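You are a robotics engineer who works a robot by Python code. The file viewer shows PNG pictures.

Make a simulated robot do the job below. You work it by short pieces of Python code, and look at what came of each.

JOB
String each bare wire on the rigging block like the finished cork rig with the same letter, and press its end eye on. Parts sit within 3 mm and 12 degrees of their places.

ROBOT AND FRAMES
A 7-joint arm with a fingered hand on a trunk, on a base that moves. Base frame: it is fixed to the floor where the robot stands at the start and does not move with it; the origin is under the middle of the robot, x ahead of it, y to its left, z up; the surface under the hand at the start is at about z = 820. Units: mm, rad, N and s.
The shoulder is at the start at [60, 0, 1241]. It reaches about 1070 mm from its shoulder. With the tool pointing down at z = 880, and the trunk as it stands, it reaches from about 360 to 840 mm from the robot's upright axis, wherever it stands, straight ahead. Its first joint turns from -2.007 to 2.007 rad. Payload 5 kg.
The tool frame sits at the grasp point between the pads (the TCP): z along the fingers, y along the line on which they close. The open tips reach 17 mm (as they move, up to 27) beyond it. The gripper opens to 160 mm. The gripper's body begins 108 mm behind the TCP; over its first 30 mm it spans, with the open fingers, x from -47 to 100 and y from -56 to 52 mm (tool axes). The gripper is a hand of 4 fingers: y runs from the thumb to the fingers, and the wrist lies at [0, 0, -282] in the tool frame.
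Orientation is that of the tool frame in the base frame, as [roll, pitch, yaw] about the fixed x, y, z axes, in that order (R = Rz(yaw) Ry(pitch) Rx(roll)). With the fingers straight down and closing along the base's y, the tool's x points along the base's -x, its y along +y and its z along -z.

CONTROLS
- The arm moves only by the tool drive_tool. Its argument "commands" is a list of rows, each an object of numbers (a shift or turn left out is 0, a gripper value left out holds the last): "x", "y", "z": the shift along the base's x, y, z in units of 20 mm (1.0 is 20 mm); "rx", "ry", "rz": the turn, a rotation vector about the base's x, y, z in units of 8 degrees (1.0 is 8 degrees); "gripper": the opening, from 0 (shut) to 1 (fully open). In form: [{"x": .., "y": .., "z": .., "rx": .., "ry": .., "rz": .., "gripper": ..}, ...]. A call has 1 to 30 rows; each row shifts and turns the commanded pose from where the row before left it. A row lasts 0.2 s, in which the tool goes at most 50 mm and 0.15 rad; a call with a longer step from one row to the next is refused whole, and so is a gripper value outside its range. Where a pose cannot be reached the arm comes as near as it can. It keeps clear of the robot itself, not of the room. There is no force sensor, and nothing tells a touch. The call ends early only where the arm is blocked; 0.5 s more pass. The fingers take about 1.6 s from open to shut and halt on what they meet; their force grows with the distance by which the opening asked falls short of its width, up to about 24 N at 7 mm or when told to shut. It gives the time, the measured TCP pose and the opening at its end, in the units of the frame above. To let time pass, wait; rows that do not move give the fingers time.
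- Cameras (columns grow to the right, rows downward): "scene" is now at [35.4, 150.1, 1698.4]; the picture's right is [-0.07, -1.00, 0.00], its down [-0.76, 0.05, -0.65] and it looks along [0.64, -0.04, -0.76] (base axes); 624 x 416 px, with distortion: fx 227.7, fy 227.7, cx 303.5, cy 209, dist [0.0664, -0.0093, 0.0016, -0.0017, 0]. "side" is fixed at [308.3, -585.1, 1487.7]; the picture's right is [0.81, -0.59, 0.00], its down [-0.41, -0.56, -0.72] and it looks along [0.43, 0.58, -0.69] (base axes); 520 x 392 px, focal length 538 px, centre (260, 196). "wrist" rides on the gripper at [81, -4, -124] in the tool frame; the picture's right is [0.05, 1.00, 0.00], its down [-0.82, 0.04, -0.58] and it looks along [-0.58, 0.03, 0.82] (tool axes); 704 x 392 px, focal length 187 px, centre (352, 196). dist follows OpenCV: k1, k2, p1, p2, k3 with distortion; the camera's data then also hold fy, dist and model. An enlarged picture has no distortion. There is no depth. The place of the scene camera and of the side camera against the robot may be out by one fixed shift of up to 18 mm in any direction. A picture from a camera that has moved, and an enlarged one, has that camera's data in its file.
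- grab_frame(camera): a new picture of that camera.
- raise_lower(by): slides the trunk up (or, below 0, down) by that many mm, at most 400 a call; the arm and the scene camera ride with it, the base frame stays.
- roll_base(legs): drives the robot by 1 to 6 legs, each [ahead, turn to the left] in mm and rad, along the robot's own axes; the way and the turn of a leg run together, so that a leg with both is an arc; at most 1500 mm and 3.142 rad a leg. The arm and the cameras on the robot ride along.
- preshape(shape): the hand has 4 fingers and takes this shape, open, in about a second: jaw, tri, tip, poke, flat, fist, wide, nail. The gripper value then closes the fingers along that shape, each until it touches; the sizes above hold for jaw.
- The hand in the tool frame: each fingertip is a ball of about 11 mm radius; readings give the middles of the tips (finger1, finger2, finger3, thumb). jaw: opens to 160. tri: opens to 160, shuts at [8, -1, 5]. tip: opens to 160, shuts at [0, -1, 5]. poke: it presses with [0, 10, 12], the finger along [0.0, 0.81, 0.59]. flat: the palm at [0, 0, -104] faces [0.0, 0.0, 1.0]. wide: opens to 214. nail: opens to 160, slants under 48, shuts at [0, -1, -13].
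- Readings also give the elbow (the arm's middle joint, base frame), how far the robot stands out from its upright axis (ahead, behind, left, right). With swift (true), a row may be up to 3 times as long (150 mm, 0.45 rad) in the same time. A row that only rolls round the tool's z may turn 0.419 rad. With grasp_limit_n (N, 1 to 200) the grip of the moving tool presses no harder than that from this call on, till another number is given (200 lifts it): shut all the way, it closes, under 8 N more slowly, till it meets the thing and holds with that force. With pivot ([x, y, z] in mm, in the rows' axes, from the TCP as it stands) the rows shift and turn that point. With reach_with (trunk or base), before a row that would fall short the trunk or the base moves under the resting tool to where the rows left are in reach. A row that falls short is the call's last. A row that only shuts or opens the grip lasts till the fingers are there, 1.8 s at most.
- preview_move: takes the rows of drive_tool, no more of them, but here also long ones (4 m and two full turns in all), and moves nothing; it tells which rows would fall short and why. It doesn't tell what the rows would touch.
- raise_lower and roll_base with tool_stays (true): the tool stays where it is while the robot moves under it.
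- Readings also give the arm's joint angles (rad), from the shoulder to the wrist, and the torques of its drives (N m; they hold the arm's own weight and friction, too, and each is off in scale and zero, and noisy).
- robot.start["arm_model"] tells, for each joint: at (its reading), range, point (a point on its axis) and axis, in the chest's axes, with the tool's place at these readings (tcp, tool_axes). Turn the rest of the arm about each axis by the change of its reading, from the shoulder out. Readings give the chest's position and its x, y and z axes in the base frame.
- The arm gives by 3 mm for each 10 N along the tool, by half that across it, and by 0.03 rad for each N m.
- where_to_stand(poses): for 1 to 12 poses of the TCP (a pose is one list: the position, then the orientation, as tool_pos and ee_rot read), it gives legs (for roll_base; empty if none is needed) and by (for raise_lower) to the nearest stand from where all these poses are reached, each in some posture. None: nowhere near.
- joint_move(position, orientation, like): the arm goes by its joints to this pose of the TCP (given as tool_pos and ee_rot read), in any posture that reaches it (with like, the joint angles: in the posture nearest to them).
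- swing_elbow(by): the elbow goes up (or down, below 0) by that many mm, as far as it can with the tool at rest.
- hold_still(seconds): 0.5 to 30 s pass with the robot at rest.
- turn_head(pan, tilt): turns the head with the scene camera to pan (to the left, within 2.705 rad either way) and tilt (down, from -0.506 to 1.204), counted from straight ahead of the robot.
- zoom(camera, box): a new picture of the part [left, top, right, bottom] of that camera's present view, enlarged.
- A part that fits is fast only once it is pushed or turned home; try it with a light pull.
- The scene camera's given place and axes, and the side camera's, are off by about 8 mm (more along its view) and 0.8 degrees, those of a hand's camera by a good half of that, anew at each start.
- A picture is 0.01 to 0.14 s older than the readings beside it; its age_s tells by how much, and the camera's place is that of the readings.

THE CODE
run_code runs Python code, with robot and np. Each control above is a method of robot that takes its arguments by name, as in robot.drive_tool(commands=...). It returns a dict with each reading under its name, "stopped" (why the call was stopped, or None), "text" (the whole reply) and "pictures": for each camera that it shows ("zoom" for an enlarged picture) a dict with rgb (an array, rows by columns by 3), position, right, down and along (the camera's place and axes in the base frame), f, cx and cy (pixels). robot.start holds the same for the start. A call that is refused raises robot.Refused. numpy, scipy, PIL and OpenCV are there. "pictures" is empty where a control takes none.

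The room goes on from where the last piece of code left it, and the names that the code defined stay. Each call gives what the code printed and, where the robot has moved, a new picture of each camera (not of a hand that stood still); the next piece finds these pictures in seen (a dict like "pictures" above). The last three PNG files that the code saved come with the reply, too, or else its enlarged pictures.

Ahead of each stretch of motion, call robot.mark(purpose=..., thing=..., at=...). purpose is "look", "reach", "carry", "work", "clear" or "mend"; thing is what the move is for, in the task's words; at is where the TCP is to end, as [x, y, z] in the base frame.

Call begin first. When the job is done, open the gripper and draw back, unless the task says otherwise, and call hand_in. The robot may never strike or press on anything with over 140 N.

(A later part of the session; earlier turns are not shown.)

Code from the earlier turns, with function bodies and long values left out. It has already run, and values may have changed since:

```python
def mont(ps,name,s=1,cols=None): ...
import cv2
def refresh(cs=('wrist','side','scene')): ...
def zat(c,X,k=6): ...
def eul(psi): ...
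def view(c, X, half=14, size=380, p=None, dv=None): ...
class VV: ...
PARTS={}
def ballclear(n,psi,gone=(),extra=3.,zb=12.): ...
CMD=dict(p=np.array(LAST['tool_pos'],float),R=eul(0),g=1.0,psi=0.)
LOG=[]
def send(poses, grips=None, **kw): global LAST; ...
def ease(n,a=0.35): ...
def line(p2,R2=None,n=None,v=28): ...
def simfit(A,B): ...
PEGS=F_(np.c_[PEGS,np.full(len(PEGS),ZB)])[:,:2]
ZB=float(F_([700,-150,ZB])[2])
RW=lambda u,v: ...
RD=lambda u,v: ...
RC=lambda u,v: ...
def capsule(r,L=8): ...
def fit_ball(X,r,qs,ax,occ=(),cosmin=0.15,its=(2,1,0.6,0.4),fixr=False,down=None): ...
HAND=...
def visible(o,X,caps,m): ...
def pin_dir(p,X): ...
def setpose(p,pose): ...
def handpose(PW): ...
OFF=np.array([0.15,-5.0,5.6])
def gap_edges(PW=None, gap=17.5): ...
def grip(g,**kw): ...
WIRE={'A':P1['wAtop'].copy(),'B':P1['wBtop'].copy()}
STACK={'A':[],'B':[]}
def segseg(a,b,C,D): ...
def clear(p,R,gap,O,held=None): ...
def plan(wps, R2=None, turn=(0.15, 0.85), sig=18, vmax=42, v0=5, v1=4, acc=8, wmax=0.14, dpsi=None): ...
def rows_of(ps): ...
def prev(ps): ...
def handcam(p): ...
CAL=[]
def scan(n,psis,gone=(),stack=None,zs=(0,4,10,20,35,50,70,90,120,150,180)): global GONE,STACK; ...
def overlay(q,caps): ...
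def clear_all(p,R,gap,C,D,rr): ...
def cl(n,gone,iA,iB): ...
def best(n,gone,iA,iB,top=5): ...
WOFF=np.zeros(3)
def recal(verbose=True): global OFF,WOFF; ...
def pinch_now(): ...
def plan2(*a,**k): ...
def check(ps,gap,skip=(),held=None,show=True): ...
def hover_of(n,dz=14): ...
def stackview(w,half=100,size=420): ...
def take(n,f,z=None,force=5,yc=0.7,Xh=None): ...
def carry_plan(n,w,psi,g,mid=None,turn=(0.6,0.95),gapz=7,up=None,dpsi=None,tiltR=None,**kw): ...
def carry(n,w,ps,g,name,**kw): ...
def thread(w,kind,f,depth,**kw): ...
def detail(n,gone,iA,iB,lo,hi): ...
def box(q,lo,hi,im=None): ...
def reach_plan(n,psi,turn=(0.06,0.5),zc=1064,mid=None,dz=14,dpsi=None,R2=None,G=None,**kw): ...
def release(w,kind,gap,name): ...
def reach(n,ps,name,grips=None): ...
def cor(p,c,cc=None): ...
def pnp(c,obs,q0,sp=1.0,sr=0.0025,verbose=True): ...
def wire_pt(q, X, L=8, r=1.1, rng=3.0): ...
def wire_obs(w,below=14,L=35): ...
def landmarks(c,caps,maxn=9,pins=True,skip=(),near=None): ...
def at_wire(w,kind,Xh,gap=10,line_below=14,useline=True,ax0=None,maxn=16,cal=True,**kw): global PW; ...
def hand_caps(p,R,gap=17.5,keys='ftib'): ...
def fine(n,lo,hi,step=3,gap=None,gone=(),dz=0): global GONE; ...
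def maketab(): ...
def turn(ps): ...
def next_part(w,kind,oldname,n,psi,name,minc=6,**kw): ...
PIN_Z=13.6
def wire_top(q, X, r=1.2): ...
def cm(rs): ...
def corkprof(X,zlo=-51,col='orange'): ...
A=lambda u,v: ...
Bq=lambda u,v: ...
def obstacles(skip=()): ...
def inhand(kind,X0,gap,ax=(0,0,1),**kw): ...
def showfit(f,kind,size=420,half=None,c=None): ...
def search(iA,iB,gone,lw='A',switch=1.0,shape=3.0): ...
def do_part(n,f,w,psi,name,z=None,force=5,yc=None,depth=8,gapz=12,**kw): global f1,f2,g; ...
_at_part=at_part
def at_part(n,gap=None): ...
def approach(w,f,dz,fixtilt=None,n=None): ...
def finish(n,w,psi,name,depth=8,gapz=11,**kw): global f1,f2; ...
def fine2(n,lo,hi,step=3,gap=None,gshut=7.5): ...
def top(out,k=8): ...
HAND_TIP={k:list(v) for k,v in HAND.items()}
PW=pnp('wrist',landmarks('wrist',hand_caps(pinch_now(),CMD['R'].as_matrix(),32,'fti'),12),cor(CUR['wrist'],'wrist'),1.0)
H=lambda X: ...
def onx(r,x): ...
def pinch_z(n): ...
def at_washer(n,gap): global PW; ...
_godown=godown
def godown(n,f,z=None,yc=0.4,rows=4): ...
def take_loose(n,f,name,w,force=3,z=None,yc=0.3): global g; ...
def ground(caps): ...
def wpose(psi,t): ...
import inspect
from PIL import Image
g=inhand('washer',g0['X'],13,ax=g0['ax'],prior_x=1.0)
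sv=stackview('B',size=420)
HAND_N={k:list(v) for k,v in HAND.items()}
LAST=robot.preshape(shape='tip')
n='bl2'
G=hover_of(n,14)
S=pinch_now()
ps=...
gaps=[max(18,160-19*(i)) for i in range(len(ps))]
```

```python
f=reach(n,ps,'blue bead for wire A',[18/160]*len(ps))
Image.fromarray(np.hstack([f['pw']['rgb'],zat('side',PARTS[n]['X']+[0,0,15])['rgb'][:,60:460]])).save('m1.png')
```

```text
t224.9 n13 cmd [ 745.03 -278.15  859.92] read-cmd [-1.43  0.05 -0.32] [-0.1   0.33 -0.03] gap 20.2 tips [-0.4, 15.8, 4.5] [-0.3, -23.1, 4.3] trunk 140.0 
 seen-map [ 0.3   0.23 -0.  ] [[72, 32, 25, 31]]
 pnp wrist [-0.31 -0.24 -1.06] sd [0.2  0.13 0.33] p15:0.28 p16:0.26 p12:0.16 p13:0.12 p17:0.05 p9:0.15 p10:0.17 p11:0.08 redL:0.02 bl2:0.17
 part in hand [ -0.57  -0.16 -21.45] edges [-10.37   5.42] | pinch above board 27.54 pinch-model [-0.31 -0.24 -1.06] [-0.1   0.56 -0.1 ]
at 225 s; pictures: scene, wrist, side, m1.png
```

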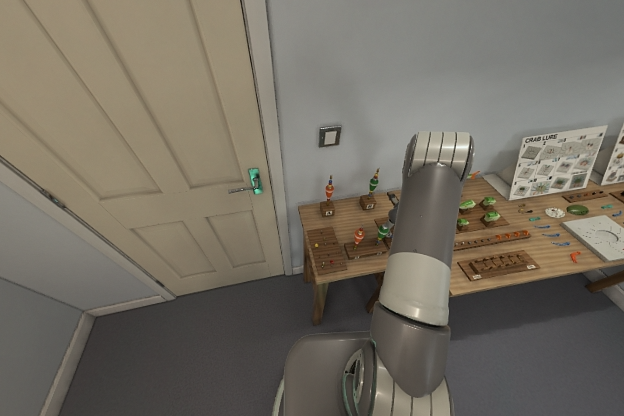

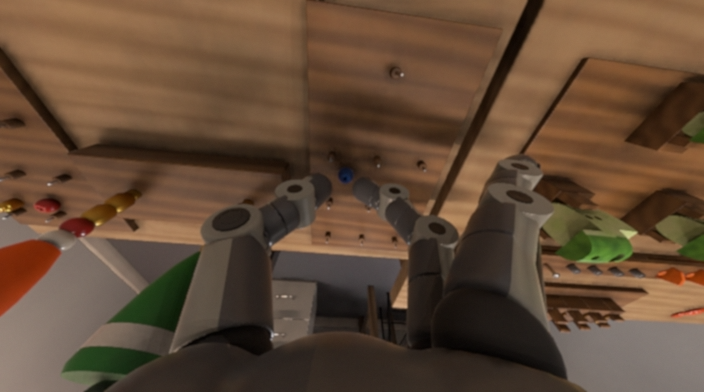

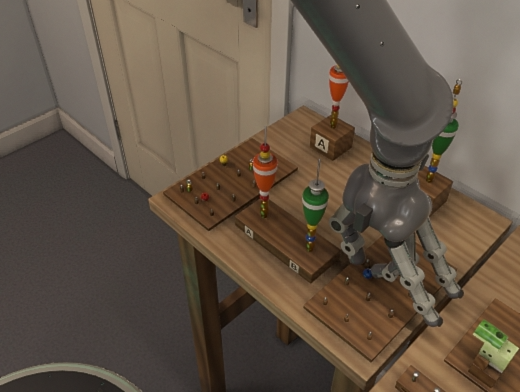

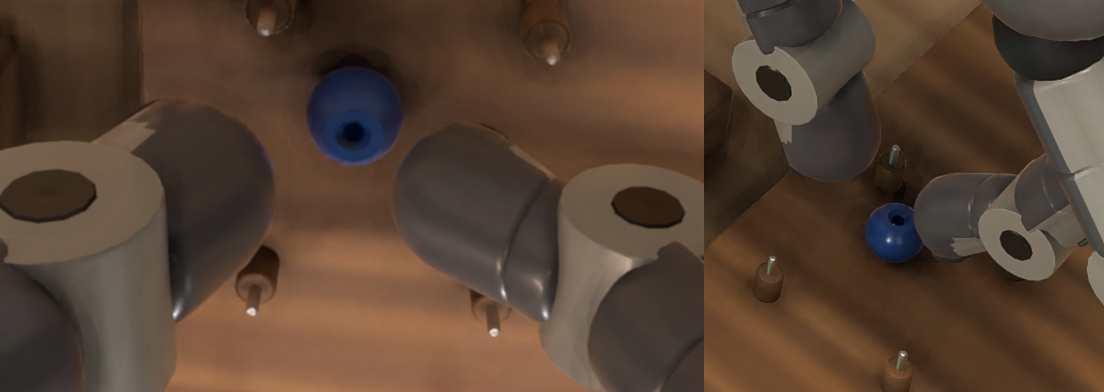

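```python
for L in LOG:
    r=L['r']
    if r['shape']=='tip' or True:
        print('%.1f'%r['time'],r['shape'],'z%.0f'%L['cmd'][2],r['finger_gap'],r['fingertips'][1],r['fingertips'][3])
print(PIN_Z,PEGS[15],PEGS[16])
```

```text
5.2 tip z925 25.2 [0.4, 16.7, 4.5] [0.7, -27.4, 2.8]
6.6 tip z859 17.8 [0.1, 18.6, 5.9] [0.4, -21.5, 5.1]
7.9 tip z846 17.7 [0.1, 18.6, 5.9] [0.2, -21.2, 3.4]
9.0 tip z846 10.0 [0.2, 14.7, 5.7] [0.2, -17.1, 4.0]
10.1 tip z860 9.8 [0.2, 14.7, 5.7] [0.2, -17.1, 4.0]
13.2 tip z1055 9.7 [0.2, 14.7, 5.7] [0.2, -17.1, 4.0]
13.8 tip z1049 9.7 [0.2, 14.7, 5.7] [0.2, -17.1, 4.0]
15.5 tip z1036 9.7 [0.2, 14.7, 5.7] [0.2, -17.1, 4.0]
16.8 tip z1036 16.3 [-0.5, 19.7, 5.5] [0.2, -22.3, 4.2]
19.6 tip z859 17.3 [0.4, 19.7, 5.8] [0.2, -22.3, 4.2]
20.7 tip z846 17.4 [0.4, 19.7, 5.8] [0.2, -22.3, 4.2]
21.8 tip z846 9.8 [-0.4, 15.4, 7.0] [-0.5, -17.5, 3.4]
24.7 tip z1052 9.1 [-0.4, 15.4, 7.0] [-0.5, -17.5, 3.4]
26.2 tip z1038 9.5 [-0.4, 15.4, 7.0] [-0.5, -17.5, 3.4]
27.5 tip z1038 16.5 [0.7, 20.2, 6.8] [0.6, -21.7, 5.4]
32.6 tip z861 16.9 [0.7, 20.2, 6.8] [0.6, -21.7, 5.4]
33.7 tip z846 17.1 [0.7, 20.2, 6.8] [0.6, -21.7, 5.4]
34.4 tip z846 13.0 [0.4, 16.0, 6.3] [0.6, -21.7, 5.4]
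41.5 tip z848 19.8 [0.3, 19.8, 5.7] [-0.5, -21.4, 3.4]
42.4 tip z848 12.1 [0.2, 15.3, 6.0] [0.4, -18.0, 4.0]
46.1 tip z1048 12.1 [0.2, 15.3, 6.0] [0.4, -18.0, 4.0]
47.5 tip z1032 12.1 [0.2, 15.3, 6.0] [0.4, -18.0, 4.0]
48.8 tip z1032 17.2 [-0.2, 18.9, 6.1] [0.2, -21.5, 4.6]
51.6 tip z860 18.1 [0.7, 20.1, 6.2] [0.2, -21.5, 4.6]
52.7 tip z846 18.1 [0.7, 20.1, 6.2] [0.2, -21.5, 4.6]
54.0 tip z846 7.8 [0.2, 13.8, 5.8] [0.5, -16.3, 3.5]
54.9 tip z855 6.4 [-0.2, 13.4, 7.4] [0.5, -16.3, 3.5]
57.8 tip z1059 6.5 [-0.1, 14.4, 5.8] [0.5, -16.3, 3.5]
59.4 tip z1039 6.7 [-0.2, 12.8, 6.5] [0.2, -15.3, 3.5]
60.9 tip z1039 23.8 [0.5, 21.7, 6.7] [0.2, -25.3, 3.7]
64.2 tip z911 42.0 [-0.2, 31.9, 5.7] [0.2, -33.2, 4.2]
65.2 tip z889 42.0 [-0.2, 31.9, 5.7] [0.2, -33.2, 4.2]
66.5 tip z889 33.0 [0.1, 25.7, 5.3] [0.6, -27.9, 5.0]
70.3 tip z1092 33.0 [0.1, 25.7, 5.3] [0.6, -27.9, 5.0]
72.8 tip z1045 32.6 [0.1, 25.7, 5.3] [0.6, -27.9, 5.0]
74.1 tip z1045 41.3 [-0.3, 30.9, 7.7] [-0.3, -32.8, 4.1]
77.5 tip z860 16.5 [-0.1, 19.3, 6.0] [-0.2, -22.1, 4.3]
78.5 tip z847 16.5 [-0.1, 19.3, 6.0] [-0.2, -22.1, 4.3]
79.6 tip z847 9.4 [0.4, 15.2, 5.8] [-0.6, -16.4, 4.5]
82.6 tip z1058 9.5 [0.4, 15.2, 5.8] [-0.6, -16.4, 4.5]
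84.3 tip z1037 9.5 [0.4, 15.2, 5.8] [-0.6, -16.4, 4.5]
85.6 tip z1037 18.1 [-0.1, 20.9, 6.0] [0.3, -22.2, 3.4]
88.7 tip z860 18.2 [-0.1, 20.9, 6.0] [0.3, -22.2, 3.4]
89.8 tip z846 18.4 [-0.1, 20.9, 6.0] [0.3, -22.2, 3.4]
90.9 tip z846 6.8 [0.6, 14.3, 6.6] [0.1, -17.2, 4.4]
94.0 tip z1058 6.5 [0.6, 14.3, 6.6] [0.0, -16.2, 3.4]
95.7 tip z1038 6.2 [0.6, 14.3, 6.6] [0.0, -16.2, 3.4]
97.2 tip z1038 17.7 [-0.3, 18.4, 5.9] [-0.4, -21.3, 5.6]
100.1 tip z860 19.1 [-0.3, 18.4, 5.9] [0.0, -20.5, 4.1]
101.2 tip z846 19.1 [-0.3, 18.4, 5.9] [0.0, -20.5, 4.1]
102.3 tip z846 10.9 [-0.5, 14.9, 6.1] [0.2, -18.2, 4.0]
105.3 tip z1058 10.5 [-0.5, 14.9, 6.1] [-0.5, -16.7, 3.5]
107.0 tip z1037 10.7 [0.7, 16.1, 5.2] [-0.1, -16.9, 3.4]
108.3 tip z1037 17.6 [0.5, 18.9, 7.2] [0.0, -21.4, 3.9]
111.5 tip z862 17.4 [0.5, 18.9, 7.2] [0.5, -22.2, 3.6]
112.8 tip z848 17.4 [0.5, 18.9, 7.2] [0.5, -22.2, 3.6]
113.9 tip z848 10.5 [0.2, 15.4, 7.6] [0.2, -18.9, 4.4]
117.2 tip z1053 10.1 [-0.3, 15.2, 5.9] [0.2, -18.9, 4.4]
118.8 tip z1033 10.1 [-0.3, 15.2, 5.9] [0.2, -18.9, 4.4]
120.5 tip z1033 41.2 [-0.3, 31.4, 5.6] [0.2, -34.0, 3.9]
123.7 tip z910 41.5 [-0.3, 31.4, 5.6] [0.2, -34.0, 3.9]
124.9 tip z889 41.5 [-0.3, 31.4, 5.6] [0.2, -34.0, 3.9]
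125.8 tip z889 32.7 [0.0, 27.2, 5.7] [0.2, -28.8, 3.7]
129.7 tip z1094 33.1 [0.4, 25.6, 5.9] [0.2, -28.8, 3.7]
131.9 tip z1047 33.1 [0.4, 25.6, 5.9] [0.2, -28.8, 3.7]
133.2 tip z1047 40.6 [0.2, 31.5, 6.7] [0.9, -32.9, 4.2]
136.6 tip z860 18.5 [-0.1, 19.3, 5.8] [0.4, -22.1, 3.9]
137.8 tip z846 18.5 [-0.1, 19.3, 5.8] [0.4, -22.1, 3.9]
138.9 tip z846 6.6 [0.7, 14.2, 6.0] [0.0, -17.1, 4.4]
142.3 tip z1057 0.1 [0.1, 7.4, 7.7] [-0.3, -11.3, 3.9]
146.6 nail z879 32.3 [-0.4, 26.2, -10.3] [-0.1, -28.7, -14.1]
148.1 nail z833 32.3 [-0.4, 26.2, -10.3] [-0.1, -28.7, -14.1]
149.0 nail z826 32.5 [-0.4, 26.2, -10.3] [-0.1, -28.7, -14.1]
150.7 nail z826 12.1 [0.5, 14.7, -12.4] [0.1, -22.7, -14.5]
151.5 nail z834 11.8 [-0.3, 14.6, -11.9] [0.1, -22.7, -14.5]
155.2 nail z1036 11.7 [-0.3, 14.6, -11.9] [0.3, -21.3, -12.3]
156.8 nail z1016 11.7 [-0.3, 14.6, -11.9] [0.3, -21.3, -12.3]
158.3 nail z1016 30.1 [0.9, 25.5, -11.6] [-0.1, -27.5, -14.7]
159.5 nail z1062 30.0 [0.9, 25.5, -11.6] [-0.1, -27.5, -14.7]
164.3 tip z862 18.5 [0.0, 19.1, 5.9] [0.0, -22.3, 4.5]
165.4 tip z849 18.5 [0.0, 19.1, 5.9] [0.0, -22.3, 4.5]
166.5 tip z849 11.2 [-0.2, 15.7, 5.8] [0.0, -18.1, 4.0]
170.6 tip z1053 10.4 [-0.2, 15.7, 5.8] [0.0, -18.1, 4.0]
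172.0 tip z1032 10.4 [-0.2, 15.7, 5.8] [0.0, -18.1, 4.0]
173.3 tip z1032 17.1 [-0.1, 19.3, 7.6] [-0.8, -22.0, 4.0]
176.3 tip z860 17.3 [0.2, 19.4, 5.5] [-0.8, -22.0, 4.0]
177.2 tip z849 17.3 [0.2, 19.4, 5.5] [-0.8, -22.0, 4.0]
177.9 tip z846 17.3 [0.2, 19.4, 5.5] [-0.8, -22.0, 4.0]
179.0 tip z846 5.1 [-0.6, 14.2, 7.0] [-0.2, -17.6, 5.1]
179.9 tip z852 5.4 [-0.6, 14.2, 7.0] [-0.1, -15.0, 3.8]
183.2 tip z1057 5.5 [-0.6, 14.2, 7.0] [-0.1, -15.0, 3.8]
184.6 tip z1039 7.3 [0.0, 13.3, 5.6] [-0.5, -17.1, 4.0]
185.9 tip z1039 18.3 [0.1, 18.4, 5.6] [1.2, -21.7, 3.7]
190.8 tip z860 18.4 [0.1, 18.4, 5.6] [1.2, -21.7, 3.7]
191.7 tip z847 18.4 [0.1, 18.4, 5.6] [1.2, -21.7, 3.7]
192.2 tip z845 18.5 [0.1, 18.4, 5.6] [1.2, -21.7, 3.7]
193.5 tip z845 7.8 [0.1, 13.7, 6.3] [-0.1, -15.8, 4.0]
194.4 tip z851 6.8 [0.1, 13.7, 6.3] [-0.1, -15.8, 4.0]
197.8 tip z1057 6.8 [0.1, 13.7, 6.3] [-0.1, -15.8, 4.0]
199.4 tip z1038 6.8 [0.1, 13.7, 6.3] [-0.1, -15.8, 4.0]
200.8 tip z1038 20.5 [0.2, 22.7, 6.3] [0.1, -23.5, 4.7]
201.8 tip z1064 20.5 [0.2, 22.7, 6.3] [0.1, -23.5, 4.7]
206.2 nail z854 25.8 [-0.1, 24.4, -11.0] [-0.6, -25.8, -14.2]
207.7 nail z830 25.8 [-0.1, 24.4, -11.0] [-0.6, -25.8, -14.2]
209.0 nail z830 12.5 [0.5, 15.9, -11.4] [0.1, -20.8, -13.2]
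209.9 nail z838 12.3 [0.5, 15.9, -11.4] [0.1, -20.8, -13.2]
216.4 nail z1038 11.9 [0.5, 15.9, -11.4] [0.1, -20.6, -13.4]
218.3 nail z1016 11.2 [0.5, 15.9, -11.4] [0.1, -20.6, -13.4]
219.6 nail z1016 31.3 [-0.8, 25.8, -11.5] [0.3, -28.4, -14.0]
220.9 nail z1066 31.2 [-0.8, 25.8, -11.5] [0.3, -28.4, -14.0]
224.9 tip z860 20.2 [-0.4, 15.8, 4.5] [-0.3, -23.1, 4.3]
13.6 [ 759.74 -265.66] [ 765.55 -305.3 ]
at 225 s; pictures: none, as the robot has not moved
```

```python
CAL.pop()
f=at_part(n)
Image.fromarray(np.hstack([f['pw']['rgb'],zat('side',PARTS[n]['X']+[0,0,15])['rgb'][:,60:460]])).save('m1.png')
rr=robot.grab_frame(camera='wrist');print(rr['text'][:900])
```

```text
seen-map [0.3  0.23 0.  ] [[71, 32, 25, 25]]
 pnp wrist [-0.31 -0.23 -1.05] sd [0.2  0.13 0.33] p15:0.27 p16:0.26 p12:0.16 p13:0.12 p17:0.05 p9:0.15 p10:0.16 p11:0.09 redL:0.02 bl2:0.17
 part in hand [ -0.56  -0.16 -21.46] edges [-10.42   5.5 ] | pinch above board 27.55 pinch-model [-0.31 -0.23 -1.05] [-0.1   0.56 -0.1 ]
taken
at 225 s; pictures: m1.png
```

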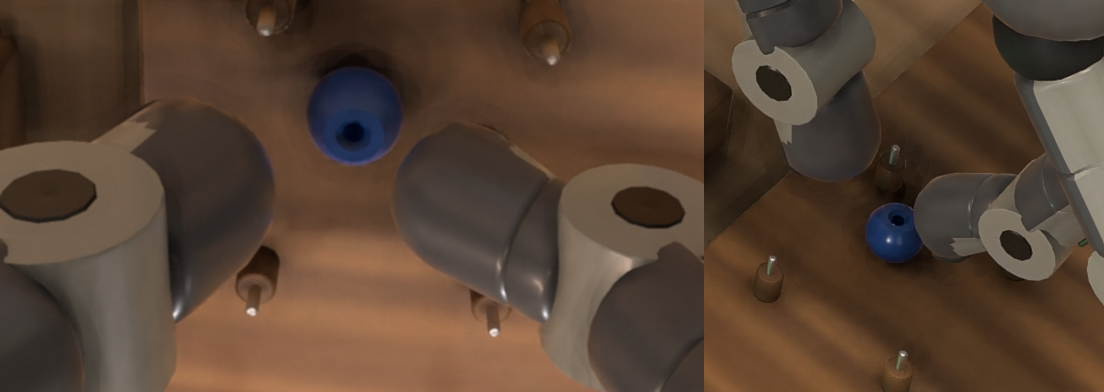

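```python
z=ZB+14.1
send(godown(n,f,z+3.8,0.3,3));f=at_part(n)
Image.fromarray(np.hstack([f['pw']['rgb'],zat('side',PARTS[n]['X']+[0,0,15])['rgb'][:,60:460]])).save('m1.png')
```

```text
t225.8 n3 cmd [ 745.17 -277.71  850.27] read-cmd [-1.77  1.41  0.93] [-0.09  0.27 -0.03] gap 20.3 tips [0.5, 18.3, 6.1] [0.1, -20.9, 3.0] trunk 140.0 
 seen-map [0.23 0.21 0.  ] [[58, 32, 24, 28]]
 pnp wrist [-0.2  -0.06 -0.17] sd [0.21 0.12 0.32] p15:0.31 p16:0.09 p12:0.17 p13:0.14 p17:0.10 p9:0.14 p10:0.13 p11:0.04 redL:0.01 bl2:0.13
 part in hand [ -0.09   0.39 -12.7 ] edges [-9.11  9.43] | pinch above board 18.79 pinch-model [-0.2  -0.06 -0.17] [-0.08  0.47 -0.11]
at 226 s; pictures: scene, wrist, side, m1.png
```

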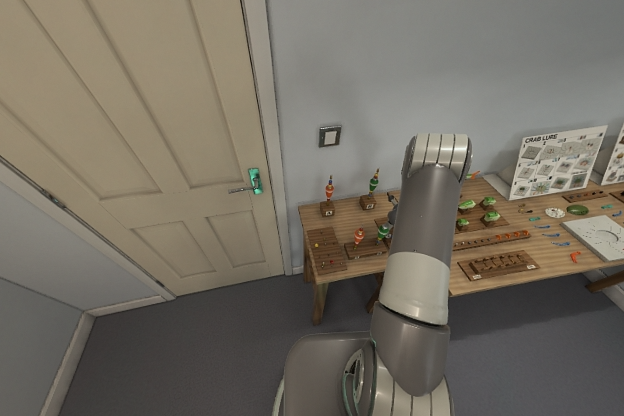

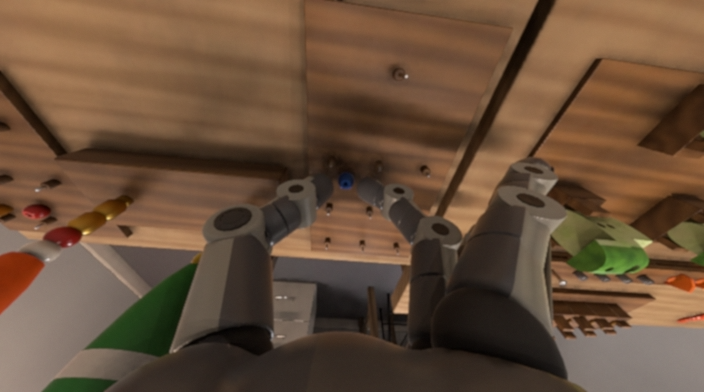

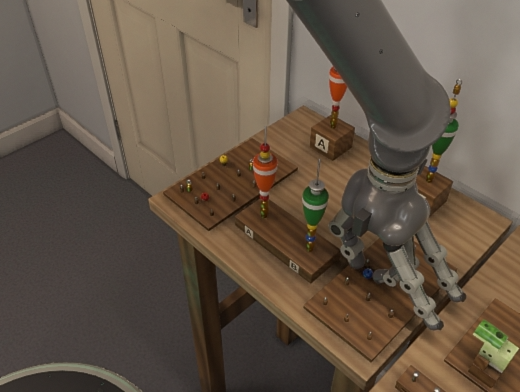

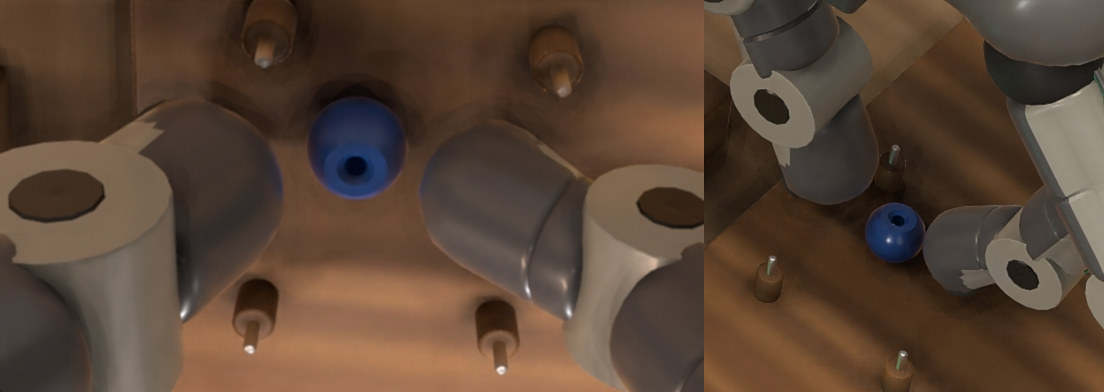

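```python
def take_loose2(n,f,name,w,force=3,z=None,yc=0.3):
    global g
    z=z or ZB+14.1;P=PARTS[n]
    goal=np.r_[P['X'][:2],z]-f['hR'][:,1]*yc;d=goal-f['hp'];d[:2]*=0.9
    send([(CMD['p']+d*[1,1,0.5],CMD['R']),(CMD['p']+d,CMD['R'])])
    r=grip(0,grasp_limit_n=force);refresh(['wrist'])
    g0=inhand(P['kind'],[0,0,P['X'][2]-z],max(r['finger_gap'],6),prior_x=0.7,prior_t=0.06)
    if np.linalg.norm(g0['X'][:2])>1.3: g=g0;mont(g0['ims']+[cv2.resize(g0['p']['rgb'],(431,240))],'m1.png',1.3);print('off centre');return False
    robot.mark(purpose='carry',thing='%s onto wire %s'%(name,w),at=[float(WIRE[w][0]),float(WIRE[w][1]),1040])
    p0=CMD['p'].copy();r=send([(p0+[0,0,h],CMD['R']) for h in(2,6)]);refresh(['wrist'])
    g=inhand(P['kind'],g0['X'],max(r['finger_gap'],6),ax=g0['ax'],prior_x=0.7,prior_t=0.06)
    ok=r['finger_gap']>4.5 and sum(g['stat'][0])>55 and np.linalg.norm(g['X']-g0['X'])<1.2
    g['ims']=g0['ims']+g['ims'];mont(g['ims']+[cv2.resize(g['p']['rgb'],(431,240))],'m1.png',1.3);return ok
ok=take_loose2(n,f,'blue bead','A');print(ok)
if ok:
    S=pinch_now()
    mid=[np.r_[S[:2],S[2]+25],np.r_[S[:2]+[5,-12],910],np.r_[S[:2]+[5,-12],1050],np.array([730,-240,1068.])]
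    ps,c=carry_plan(n,'A',-128,g,gapz=11,mid=mid,turn=(0.55,0.92),v0=7)
```

```text
t226.7 n2 cmd [ 745.17 -277.79  845.58] read-cmd [-1.17  0.29  1.22] [-0.15  0.26 -0.02] gap 20.3 tips [0.5, 18.3, 6.1] [0.1, -20.9, 3.0] trunk 140.0 
t228.0 n1 cmd [ 745.17 -277.79  845.58] read-cmd [-1.27  0.29  1.42] [-0.15  0.26 -0.02] gap 8.2 tips [-0.4, 13.2, 5.7] [-0.2, -17.9, 4.1] trunk 140.0 
 in hand [-0.34 -1.35 -8.27] [0.69 0.36] [[34, 28, 18, 20]]
off centre
False
at 228 s; pictures: scene, wrist, side, m1.png
```

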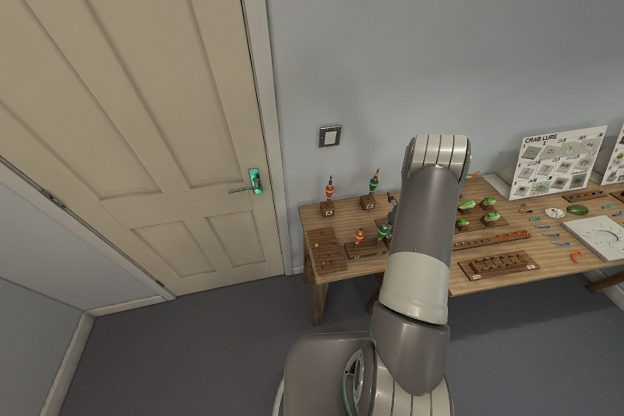

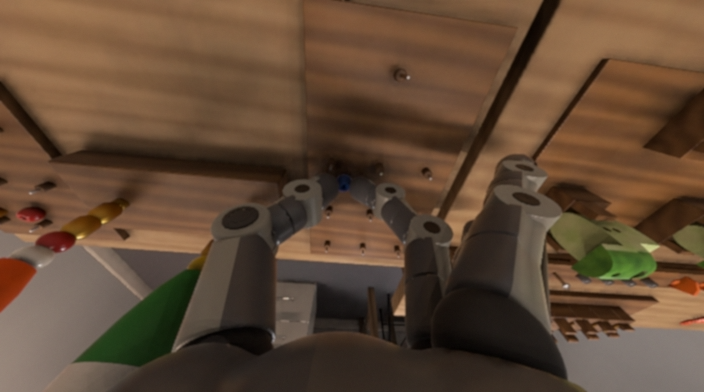

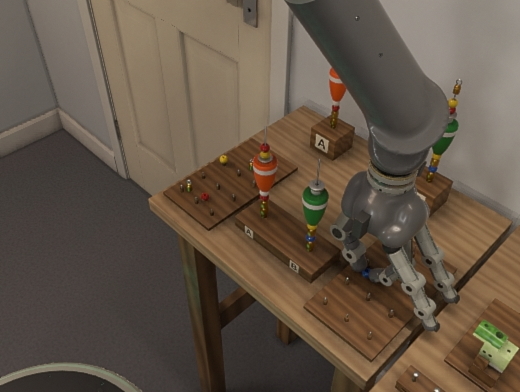

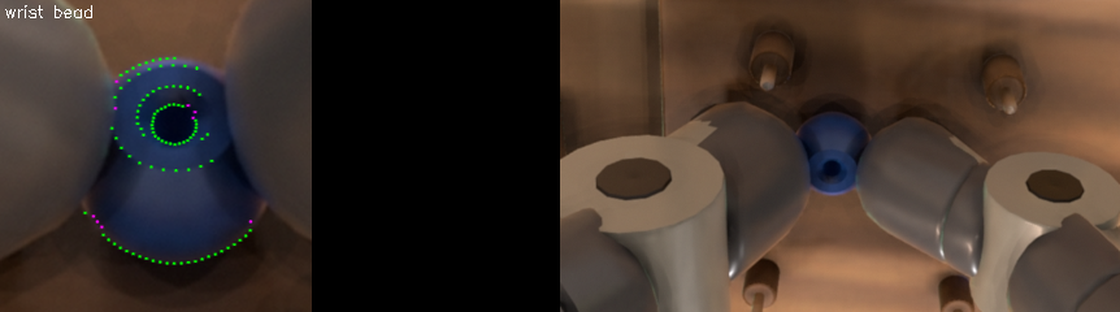

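```python
def lift_check(n,name,w,hs=(2,6)):
    global g
    g0=g;P=PARTS[n]
    robot.mark(purpose='carry',thing='%s onto wire %s'%(name,w),at=[float(WIRE[w][0]),float(WIRE[w][1]),1040])
    p0=CMD['p'].copy();r=send([(p0+[0,0,h],CMD['R']) for h in hs]);refresh(['wrist'])
    g=inhand(P['kind'],g0['X'],max(r['finger_gap'],6),ax=g0['ax'],prior_x=0.7,prior_t=0.06)
    ok=r['finger_gap']>4.5 and sum(g['stat'][0])>55 and np.linalg.norm(g['X']-g0['X'])<1.4
    g['ims']=g0['ims'][-1:]+g['ims'];mont(g['ims']+[cv2.resize(g['p']['rgb'],(431,240))],'m1.png',1.3);return ok
ok=lift_check(n,'blue bead','A');print(ok)
if ok:
    S=pinch_now()
    mid=[np.r_[S[:2],S[2]+25],np.r_[S[:2]+[5,-12],910],np.r_[S[:2]+[5,-12],1050],np.array([730,-240,1068.])]
    ps,c=carry_plan(n,'A',-128,g,gapz=11,mid=mid,turn=(0.55,0.92),v0=7)
```

```text
t229.0 n2 cmd [ 745.17 -277.79  851.58] read-cmd [-2.57 -0.51  0.82] [-0.15  0.26 -0.02] gap 7.9 tips [-0.4, 13.2, 5.7] [-0.2, -17.9, 4.1] trunk 140.0 
 in hand [-0.37 -1.33 -8.67] [0.89 2.33] [[27, 26, 16, 19]]
True
16 rows; clearance 9t/pin15 11t/corkB 12t 17t 29t 39t 53t 45t 32t 29t 30h 34h 36t 27t 16h 10h/wireA
at 229 s; pictures: scene, wrist, side, m1.png
```

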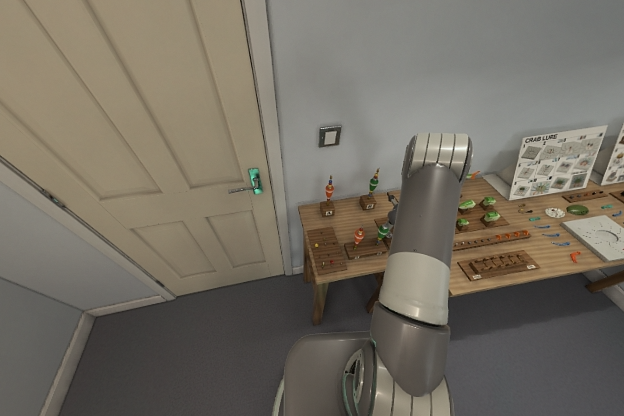

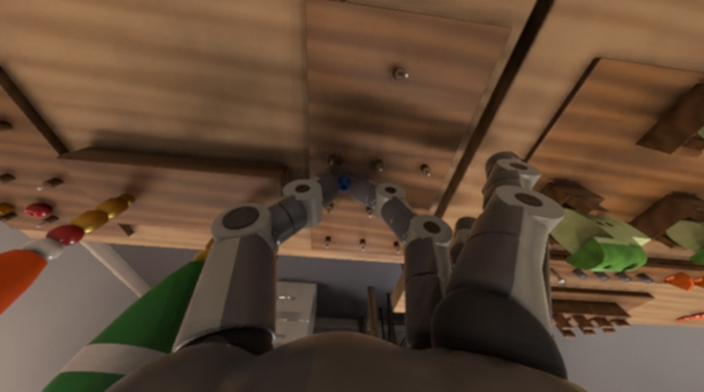

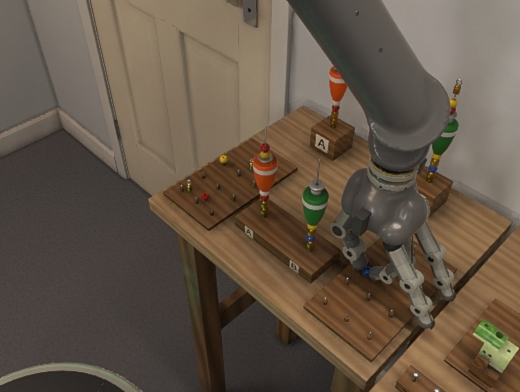

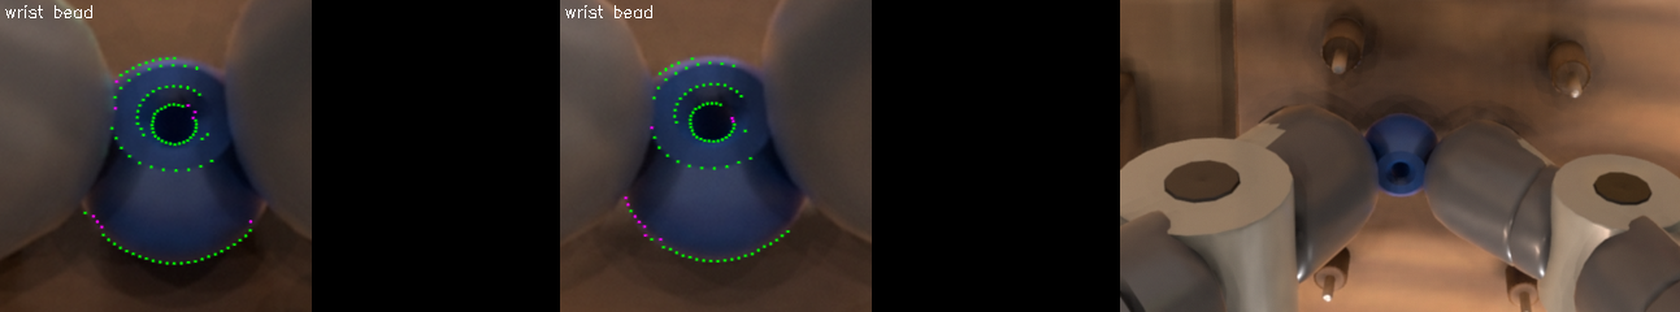

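```python
finish(n,'A',-130,'blue bead',mid=mid,v0=7)
```

```text
16 rows; clearance 9t/pin15 11t/corkB 12t/corkB 16t 28t 39t 51t 47t 33t 29t 30h 34h 36t 26t 16h 10h/wireA
t232.7 n16 cmd [ 685.62  -97.55 1057.06] read-cmd [-0.12 -0.35  1.74] [ 0.05  0.15 -0.15] gap 7.8 tips [-0.4, 13.2, 5.7] [-0.2, -17.9, 4.1] trunk 140.0 
 pnp wrist [0.05 0.35 0.83] sd [0.2  0.2  0.17] redL:0.44 sBblue:0.11 p8:0.19 p7:0.21 p5:0.15 p4:0.18 p2:0.14 p3:0.17 p1:0.16 p0:0.14 p15:0.15 p16:0.19 p13:0.19 p17:0.24 p14:0.27 LA0:0.07 LA1:0.05
 bottom-wiretop [-0.27  0.17 11.36] tilt [ 2.41 -1.63] | in hand [-0.22 -1.38 -9.13] [0.1  2.78] [[31, 32, 21, 11], [46, 27, 22, 10]] | wire in side 0.01 | rot [-0.24  0.36 -0.21]
t234.2 n6 cmd [ 685.81  -97.67 1037.79] read-cmd [-1.11  0.57  0.31] [ 0.13  0.24 -0.15] gap 7.8 tips [-0.4, 13.2, 5.7] [-0.2, -17.9, 4.1] trunk 140.0 
 pnp wrist [-0.37  0.23 -0.58] sd [0.19 0.19 0.17] redL:0.43 sBblue:0.11 p8:0.16 p7:0.21 p5:0.19 p4:0.14 p2:0.14 p3:0.18 p1:0.16 p0:0.15 p15:0.15 p16:0.21 p13:0.14 p17:0.24 p14:0.23 LA0:0.03
 bottom-wiretop [-0.3  -0.07 -8.72] tilt [ 2.88 -0.53] | in hand [-0.46 -1.25 -8.55] [-1.03  2.33] [[29, 26, 21, 13], [29, 27, 26, 17]] | wire in side 0.01 | rot [-0.18  0.44 -0.2 ]
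at 234 s; pictures: scene, wrist, side, m1.png
```

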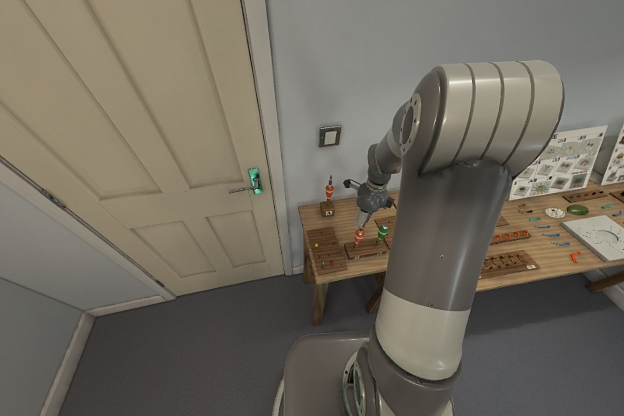

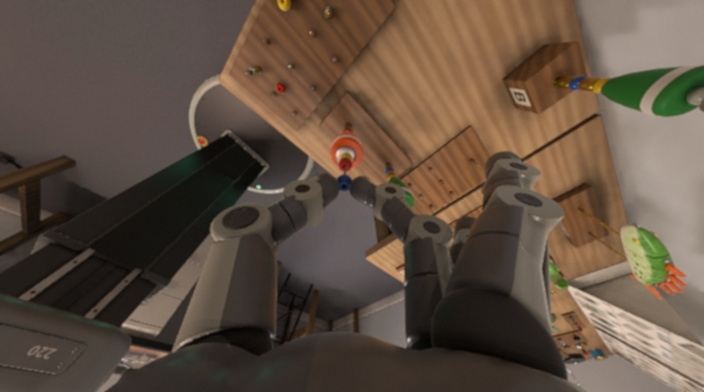

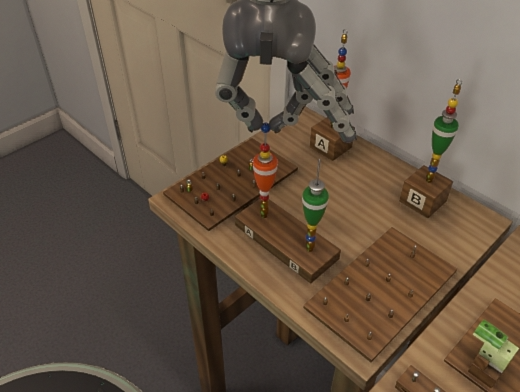

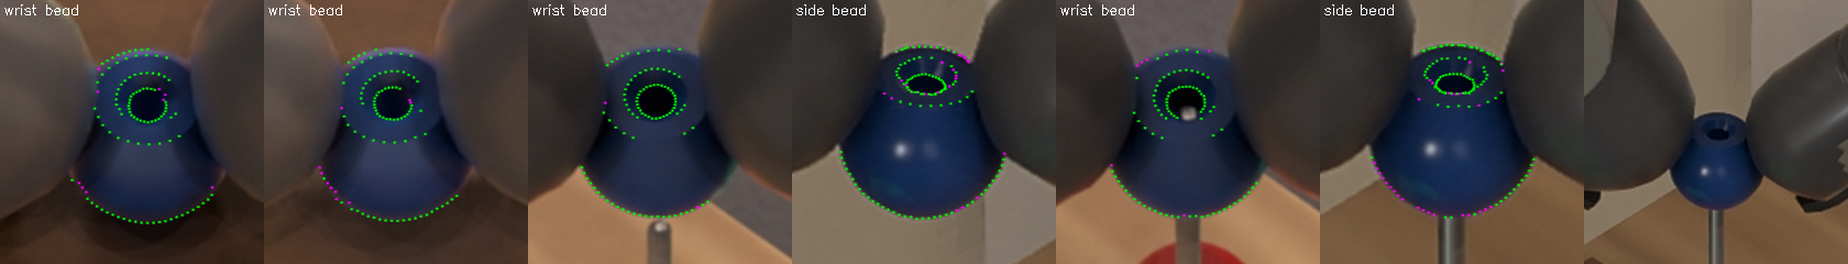

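```python
for m in ['redL','yL2','eye1','eye2']:
    print(m,PARTS[m]['X'],pinch_z(m)-ZB)
    top(fine2(m,-240,40,4),9)
print(LAST["joints allow a turn about the tool's z of"],LAST['joint angles'])
```

```text
redL [634.91   5.01 833.22] 14.600000000000023
-212.0 f4.2/peg1 t8.8/peg4 i32.6/block b29.7/corkA
-208.0 f3.8/pin2 t7.7/eye1 i26.1/block b35.4/corkA
-216.0 f3.4/peg1 t7.5/peg4 i38.8/corkA b24.0/corkA
-204.0 f2.9/pin2 t5.9/eye1 i19.4/block b40.0/corkA
-20.0 f5.7/eye1 t2.6/pin2 i13.1/yL2 b38.8/corkA
-220.0 f2.5/peg1 t6.1/peg4 i42.4/corkA b18.6/corkA
-16.0 f3.7/eye1 t2.3/pin2 i19.6/yL2 b38.5/corkA
-200.0 f2.3/pin2 t4.2/eye1 i12.8/block b39.5/corkA
-24.0 f7.7/eye1 t2.0/pin2 i6.7/yL2 b39.4/corkA
yL2 [711.88  61.4  841.13] 16.824379730963756
-48.0 f36.0/peg7 t18.9/peg7 i63.3/pin18 b85.0/corkA
-52.0 f35.3/peg7 t18.1/peg3 i58.2/pin18 b85.2/corkA
-44.0 f36.6/peg7 t17.4/peg7 i68.3/pin18 b84.9/corkA
-56.0 f34.6/peg7 t16.4/peg3 i53.0/pin18 b85.6/corkA
-40.0 f37.2/peg7 t16.0/peg7 i72.4/pin18 b85.1/corkA
-60.0 f33.9/peg7 t15.0/peg3 i47.8/pin18 b86.1/corkA
-36.0 f37.8/peg7 t14.6/peg7 i76.4/pin18 b85.4/corkA
-104.0 f14.4/eye2 t15.2/peg3 i16.1/pin18 b85.8/corkA
-100.0 f16.8/eye2 t14.1/peg3 i14.2/pin18 b85.6/corkA
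eye1 [625.85  41.92 831.97] 14.600000000000023
-212.0 f4.9/peg1 t9.0/peg0 i24.6/peg2 b61.6/corkA
-36.0 f9.3/peg0 t4.4/peg0 i25.6/yL2 b77.7/corkA
-216.0 f4.4/peg0 t9.6/peg0 i28.3/peg2 b56.3/corkA
-208.0 f3.7/pin1 t8.3/peg0 i21.5/peg2 b67.3/corkA
-220.0 f3.7/peg0 t9.3/peg3 i32.5/peg2 b51.2/corkA
-40.0 f9.9/peg0 t3.6/peg0 i19.7/yL2 b78.7/corkA
-32.0 f8.8/peg0 t3.5/peg1 i31.5/yL2 b76.7/corkA
-224.0 f3.0/peg0 t8.2/peg3 i37.0/peg2 b46.6/corkA
-44.0 f9.6/peg3 t2.9/peg0 i13.9/yL2 b80.0/corkA
eye2 [748.07  23.18 832.03] 14.600000000000023
4.0 f18.0/yL2 t18.4/peg8 i39.9/yL2 b60.0/corkA
0.0 f20.4/yL2 t16.9/peg8 i42.4/yL2 b60.3/corkA
8.0 f15.7/yL2 t19.5/peg8 i37.6/yL2 b59.9/corkA
-4.0 f20.1/peg18 t15.2/peg8 i45.2/yL2 b60.8/corkA
-164.0 f22.9/peg7 t14.4/yL2 i21.1/block b60.9/corkA
-168.0 f22.1/peg7 t15.6/yL2 i14.4/block b59.0/sAblue
-8.0 f19.2/peg18 t13.8/peg8 i48.2/yL2 b61.4/corkA
12.0 f13.5/yL2 t20.7/peg8 i35.8/yL2 b59.9/corkA
-160.0 f22.3/peg18 t13.2/yL2 i28.1/block b61.3/corkA
[4.712, -3.84] [0.082, 0.407, -0.141, 1.991, -0.148, 0.874, 0.197]
at 234 s; pictures: none, as the robot has not moved
```

```python
n='redL'
ps,c=reach_plan(n,-212,dpsi=-82,turn=(0.08,0.55));prev(ps)
print([np.round(p+R.apply(OFF)+WOFF).tolist() for p,R in ps])
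f=next_part('A','bead','blue bead',n,-212,'red bead for wire B',dpsi=-82,turn=(0.08,0.55),minc=8)
```

```text
19 rows; clearance 10t/wireA 16f 22f 26f 32f 39f 40i 33i 32i 33i 38i 46i 55i 48i 42i 36i 23t 15t 11f/redL
every row is in reach
[[686.0, -101.0, 1042.0], [684.0, -97.0, 1058.0], [675.0, -78.0, 1064.0], [669.0, -65.0, 1064.0], [663.0, -54.0, 1064.0], [658.0, -43.0, 1064.0], [653.0, -32.0, 1064.0], [647.0, -21.0, 1064.0], [642.0, -10.0, 1063.0], [637.0, -0.0, 1059.0], [635.0, 4.0, 1048.0], [635.0, 5.0, 1035.0], [635.0, 5.0, 1011.0], [635.0, 5.0, 970.0], [635.0, 5.0, 932.0], [635.0, 5.0, 902.0], [635.0, 5.0, 879.0], [635.0, 5.0, 863.0], [635.0, 5.0, 856.0]]
19 rows; clearance 10t/wireA 16f 22f 26f 32f 39f 40i 33i 32i 33i 38i 46i 55i 48i 42i 36i 23t 15t 11f/redL
t235.5 n1 cmd [ 685.81  -97.67 1037.79] read-cmd [-0.61 -0.03  0.91] [ 0.05  0.15 -0.15] gap 17.5 tips [0.3, 18.6, 7.1] [0.3, -22.0, 4.2] trunk 140.0 
t239.8 n19 cmd [634.18   8.8  859.92] read-cmd [-1.98 -1.2   0.28] [ 0.09  0.08 -0.14] gap 17.5 tips [0.3, 18.6, 7.1] [0.3, -22.0, 4.2] trunk 140.0 
 seen-map [ 0.35  0.02 -0.  ] [[70, 30, 27, 30]]
 pnp wrist [ 0.51  0.39 -0.29] sd [0.12 0.14 0.26] p1:0.18 p4:0.05 p2:0.33 p0:0.15 p5:0.17 yL2:0.02 p3:0.28 p7:0.08 p8:0.08 redL:0.16
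 part in hand [  0.1    0.62 -22.19] edges [4.38 9.57] | pinch above board 28.31 pinch-model [ 0.51  0.39 -0.29] [ 0.2   0.24 -0.13]
at 240 s; pictures: scene, wrist, side, m1.png
```

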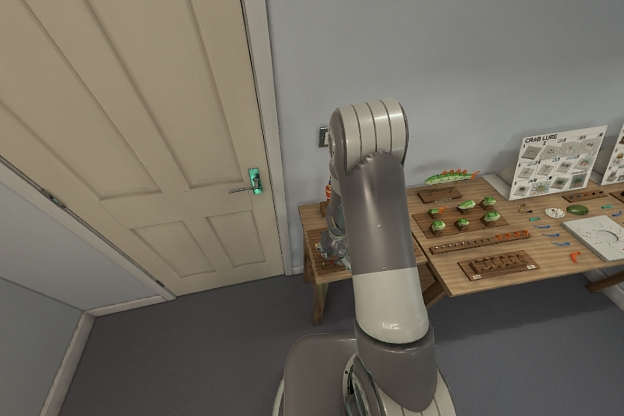

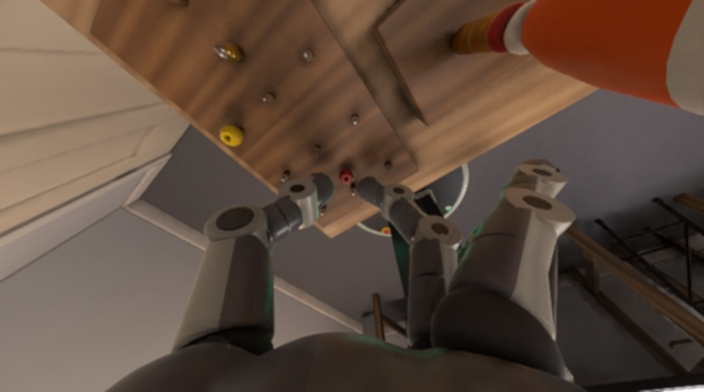

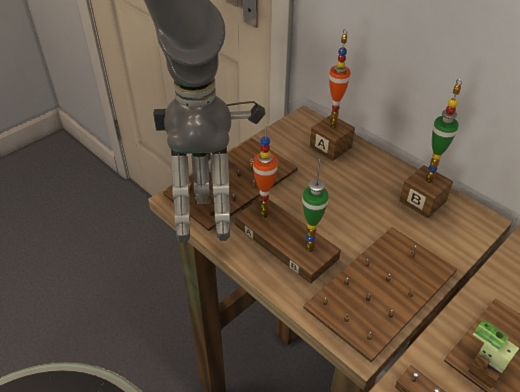

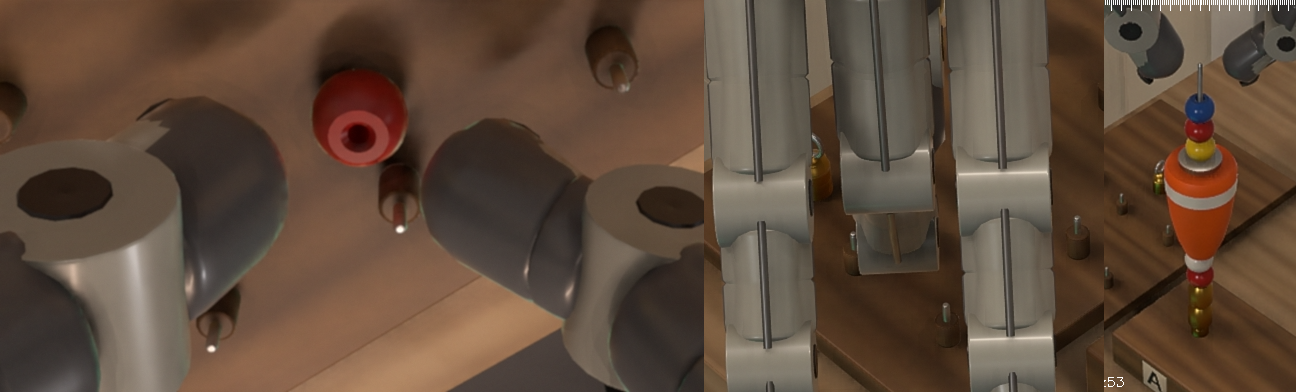

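```python
EYEPICS={'eye1':[],'eye2':[]}
EYEPICS['eye2'].append(setpose(zat('wrist',PARTS['eye2']['X']+[0,0,8]),PW))
PARTS[n]['X']=PARTS[n]['X']+[0.3,0,0]
z=ZB+14.1
send(godown(n,f,z+2.8,0.3,3));f=at_part(n)
EYEPICS['eye2'].append(setpose(zat('wrist',PARTS['eye2']['X']+[0,0,8]),PW))
Image.fromarray(np.hstack([f['pw']['rgb'],EYEPICS['eye2'][-1]['rgb']])).save('m2.png')
```

```text
t240.7 n3 cmd [634.31   8.8  848.51] read-cmd [-1.41 -0.8   1.49] [ 0.09  0.08 -0.14] gap 17.5 tips [0.3, 18.6, 7.1] [0.3, -22.0, 4.2] trunk 140.0 
 seen-map [-0.    0.01 -0.  ] [[68, 23, 30, 32]]
 pnp wrist [0.48 0.55 0.07] sd [0.11 0.13 0.24] p1:0.11 p4:0.06 p0:0.07 p5:0.08 yL2:0.03 p3:0.09 p7:0.04 p8:0.06 redL:0.00
 part in hand [ -0.09   0.63 -11.15] edges [-3.97  9.45] | pinch above board 17.27 pinch-model [0.48 0.55 0.07] [ 0.17  0.27 -0.12]
at 241 s; pictures: scene, wrist, side, m2.png
```

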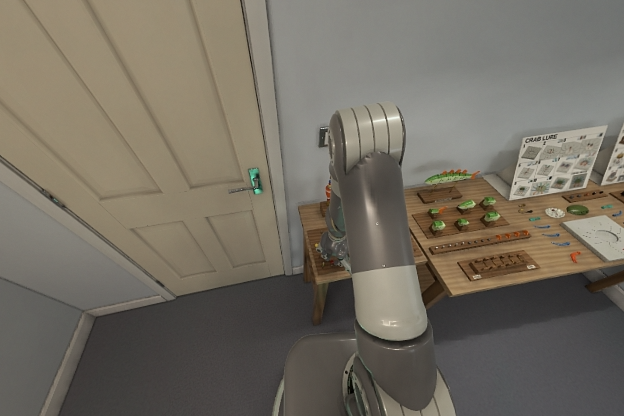

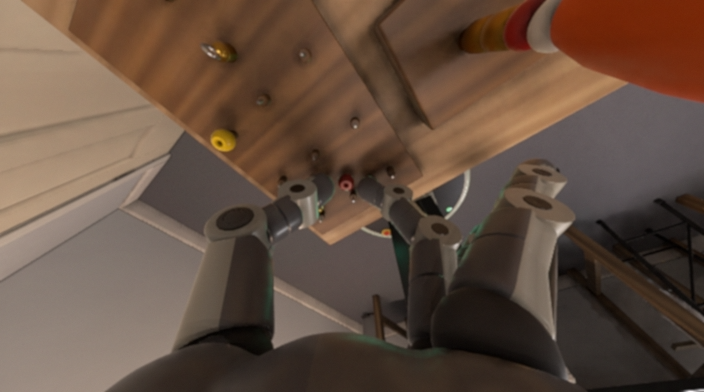

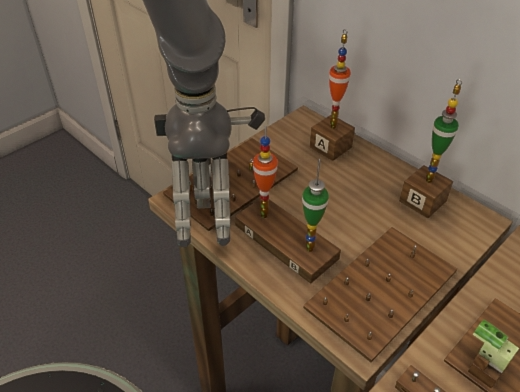

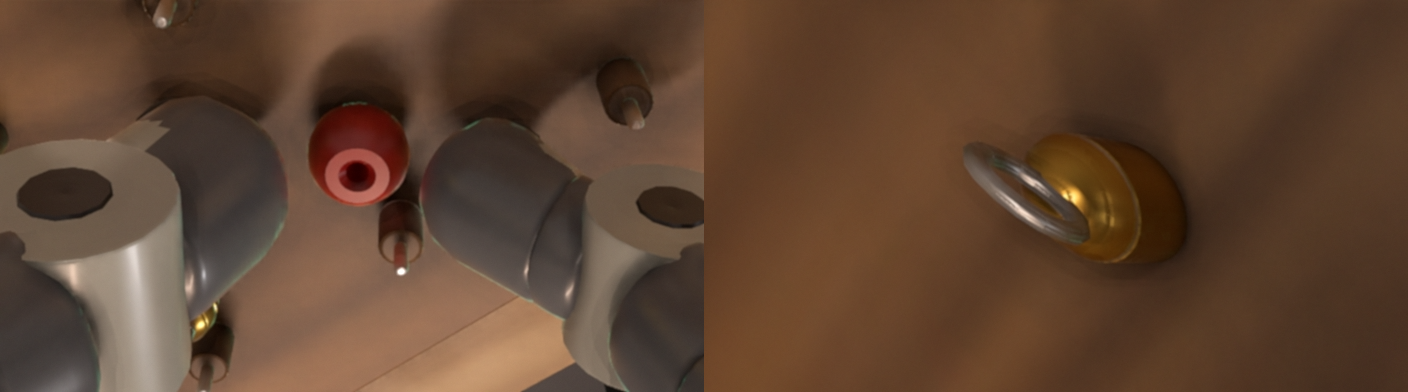

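```python
def grab_loose(n,f,force=3,z=None,yc=0.3):
    global g
    z=z or ZB+14.1;P=PARTS[n]
    goal=np.r_[P['X'][:2],z]-f['hR'][:,1]*yc;d=goal-f['hp'];d[:2]*=0.9
    send([(CMD['p']+d*[1,1,0.5],CMD['R']),(CMD['p']+d,CMD['R'])])
    r=grip(0,grasp_limit_n=force);refresh(['wrist'])
    g=inhand(P['kind'],[0,0,P['X'][2]-z],max(r['finger_gap'],6),prior_x=0.7,prior_t=0.06)
    mont(g['ims']+[cv2.resize(g['p']['rgb'],(431,240))],'m1.png',1.3)
    return abs(g['X'][0])<0.9 and abs(g['X'][1])<2
ok=grab_loose(n,f)
if ok: ok=lift_check(n,'red bead','B')
print(ok)
if ok:
    S=pinch_now()
    mid=[np.r_[S[:2],1050],np.array([640,-30,1068.]),np.array([660,-120,1068.])]
    ps,c=carry_plan(n,'B',-130,g,gapz=11,mid=mid,turn=(0.45,0.92),v0=7,dpsi=82)
```

```text
t241.3 n2 cmd [634.18   8.53 845.34] read-cmd [-1.78  0.87  1.86] [ 0.14  0.05 -0.14] gap 17.8 tips [0.3, 18.4, 5.4] [0.3, -22.0, 4.2] trunk 140.0 
t242.0 n1 cmd [634.18   8.53 845.34] read-cmd [-0.68  0.17  1.56] [ 0.08 -0.05 -0.14] gap 4.8 tips [0.6, 14.2, 6.4] [-0.3, -17.0, 4.8] trunk 140.0 
 in hand [-0.33 -0.11 -8.5 ] [0.71 0.35] [[28, 20, 24, 12]]
t242.9 n2 cmd [634.18   8.53 851.34] read-cmd [-1.08 -0.93 -0.44] [ 0.09  0.08 -0.14] gap 8.7 tips [-0.4, 13.9, 5.2] [0.2, -17.4, 5.1] trunk 140.0 
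 in hand [ 0.19 -0.78 -9.01] [0.48 1.1 ] [[27, 19, 32, 21]]
True
20 rows; clearance 8h/peg1 13h 25t 37i 44i 52i 62i 61i 60i 52f 43f 37f 36h 35h 36h 39t 38f 28f 16h 10h/wireB
at 243 s; pictures: scene, wrist, side, m1.png
```

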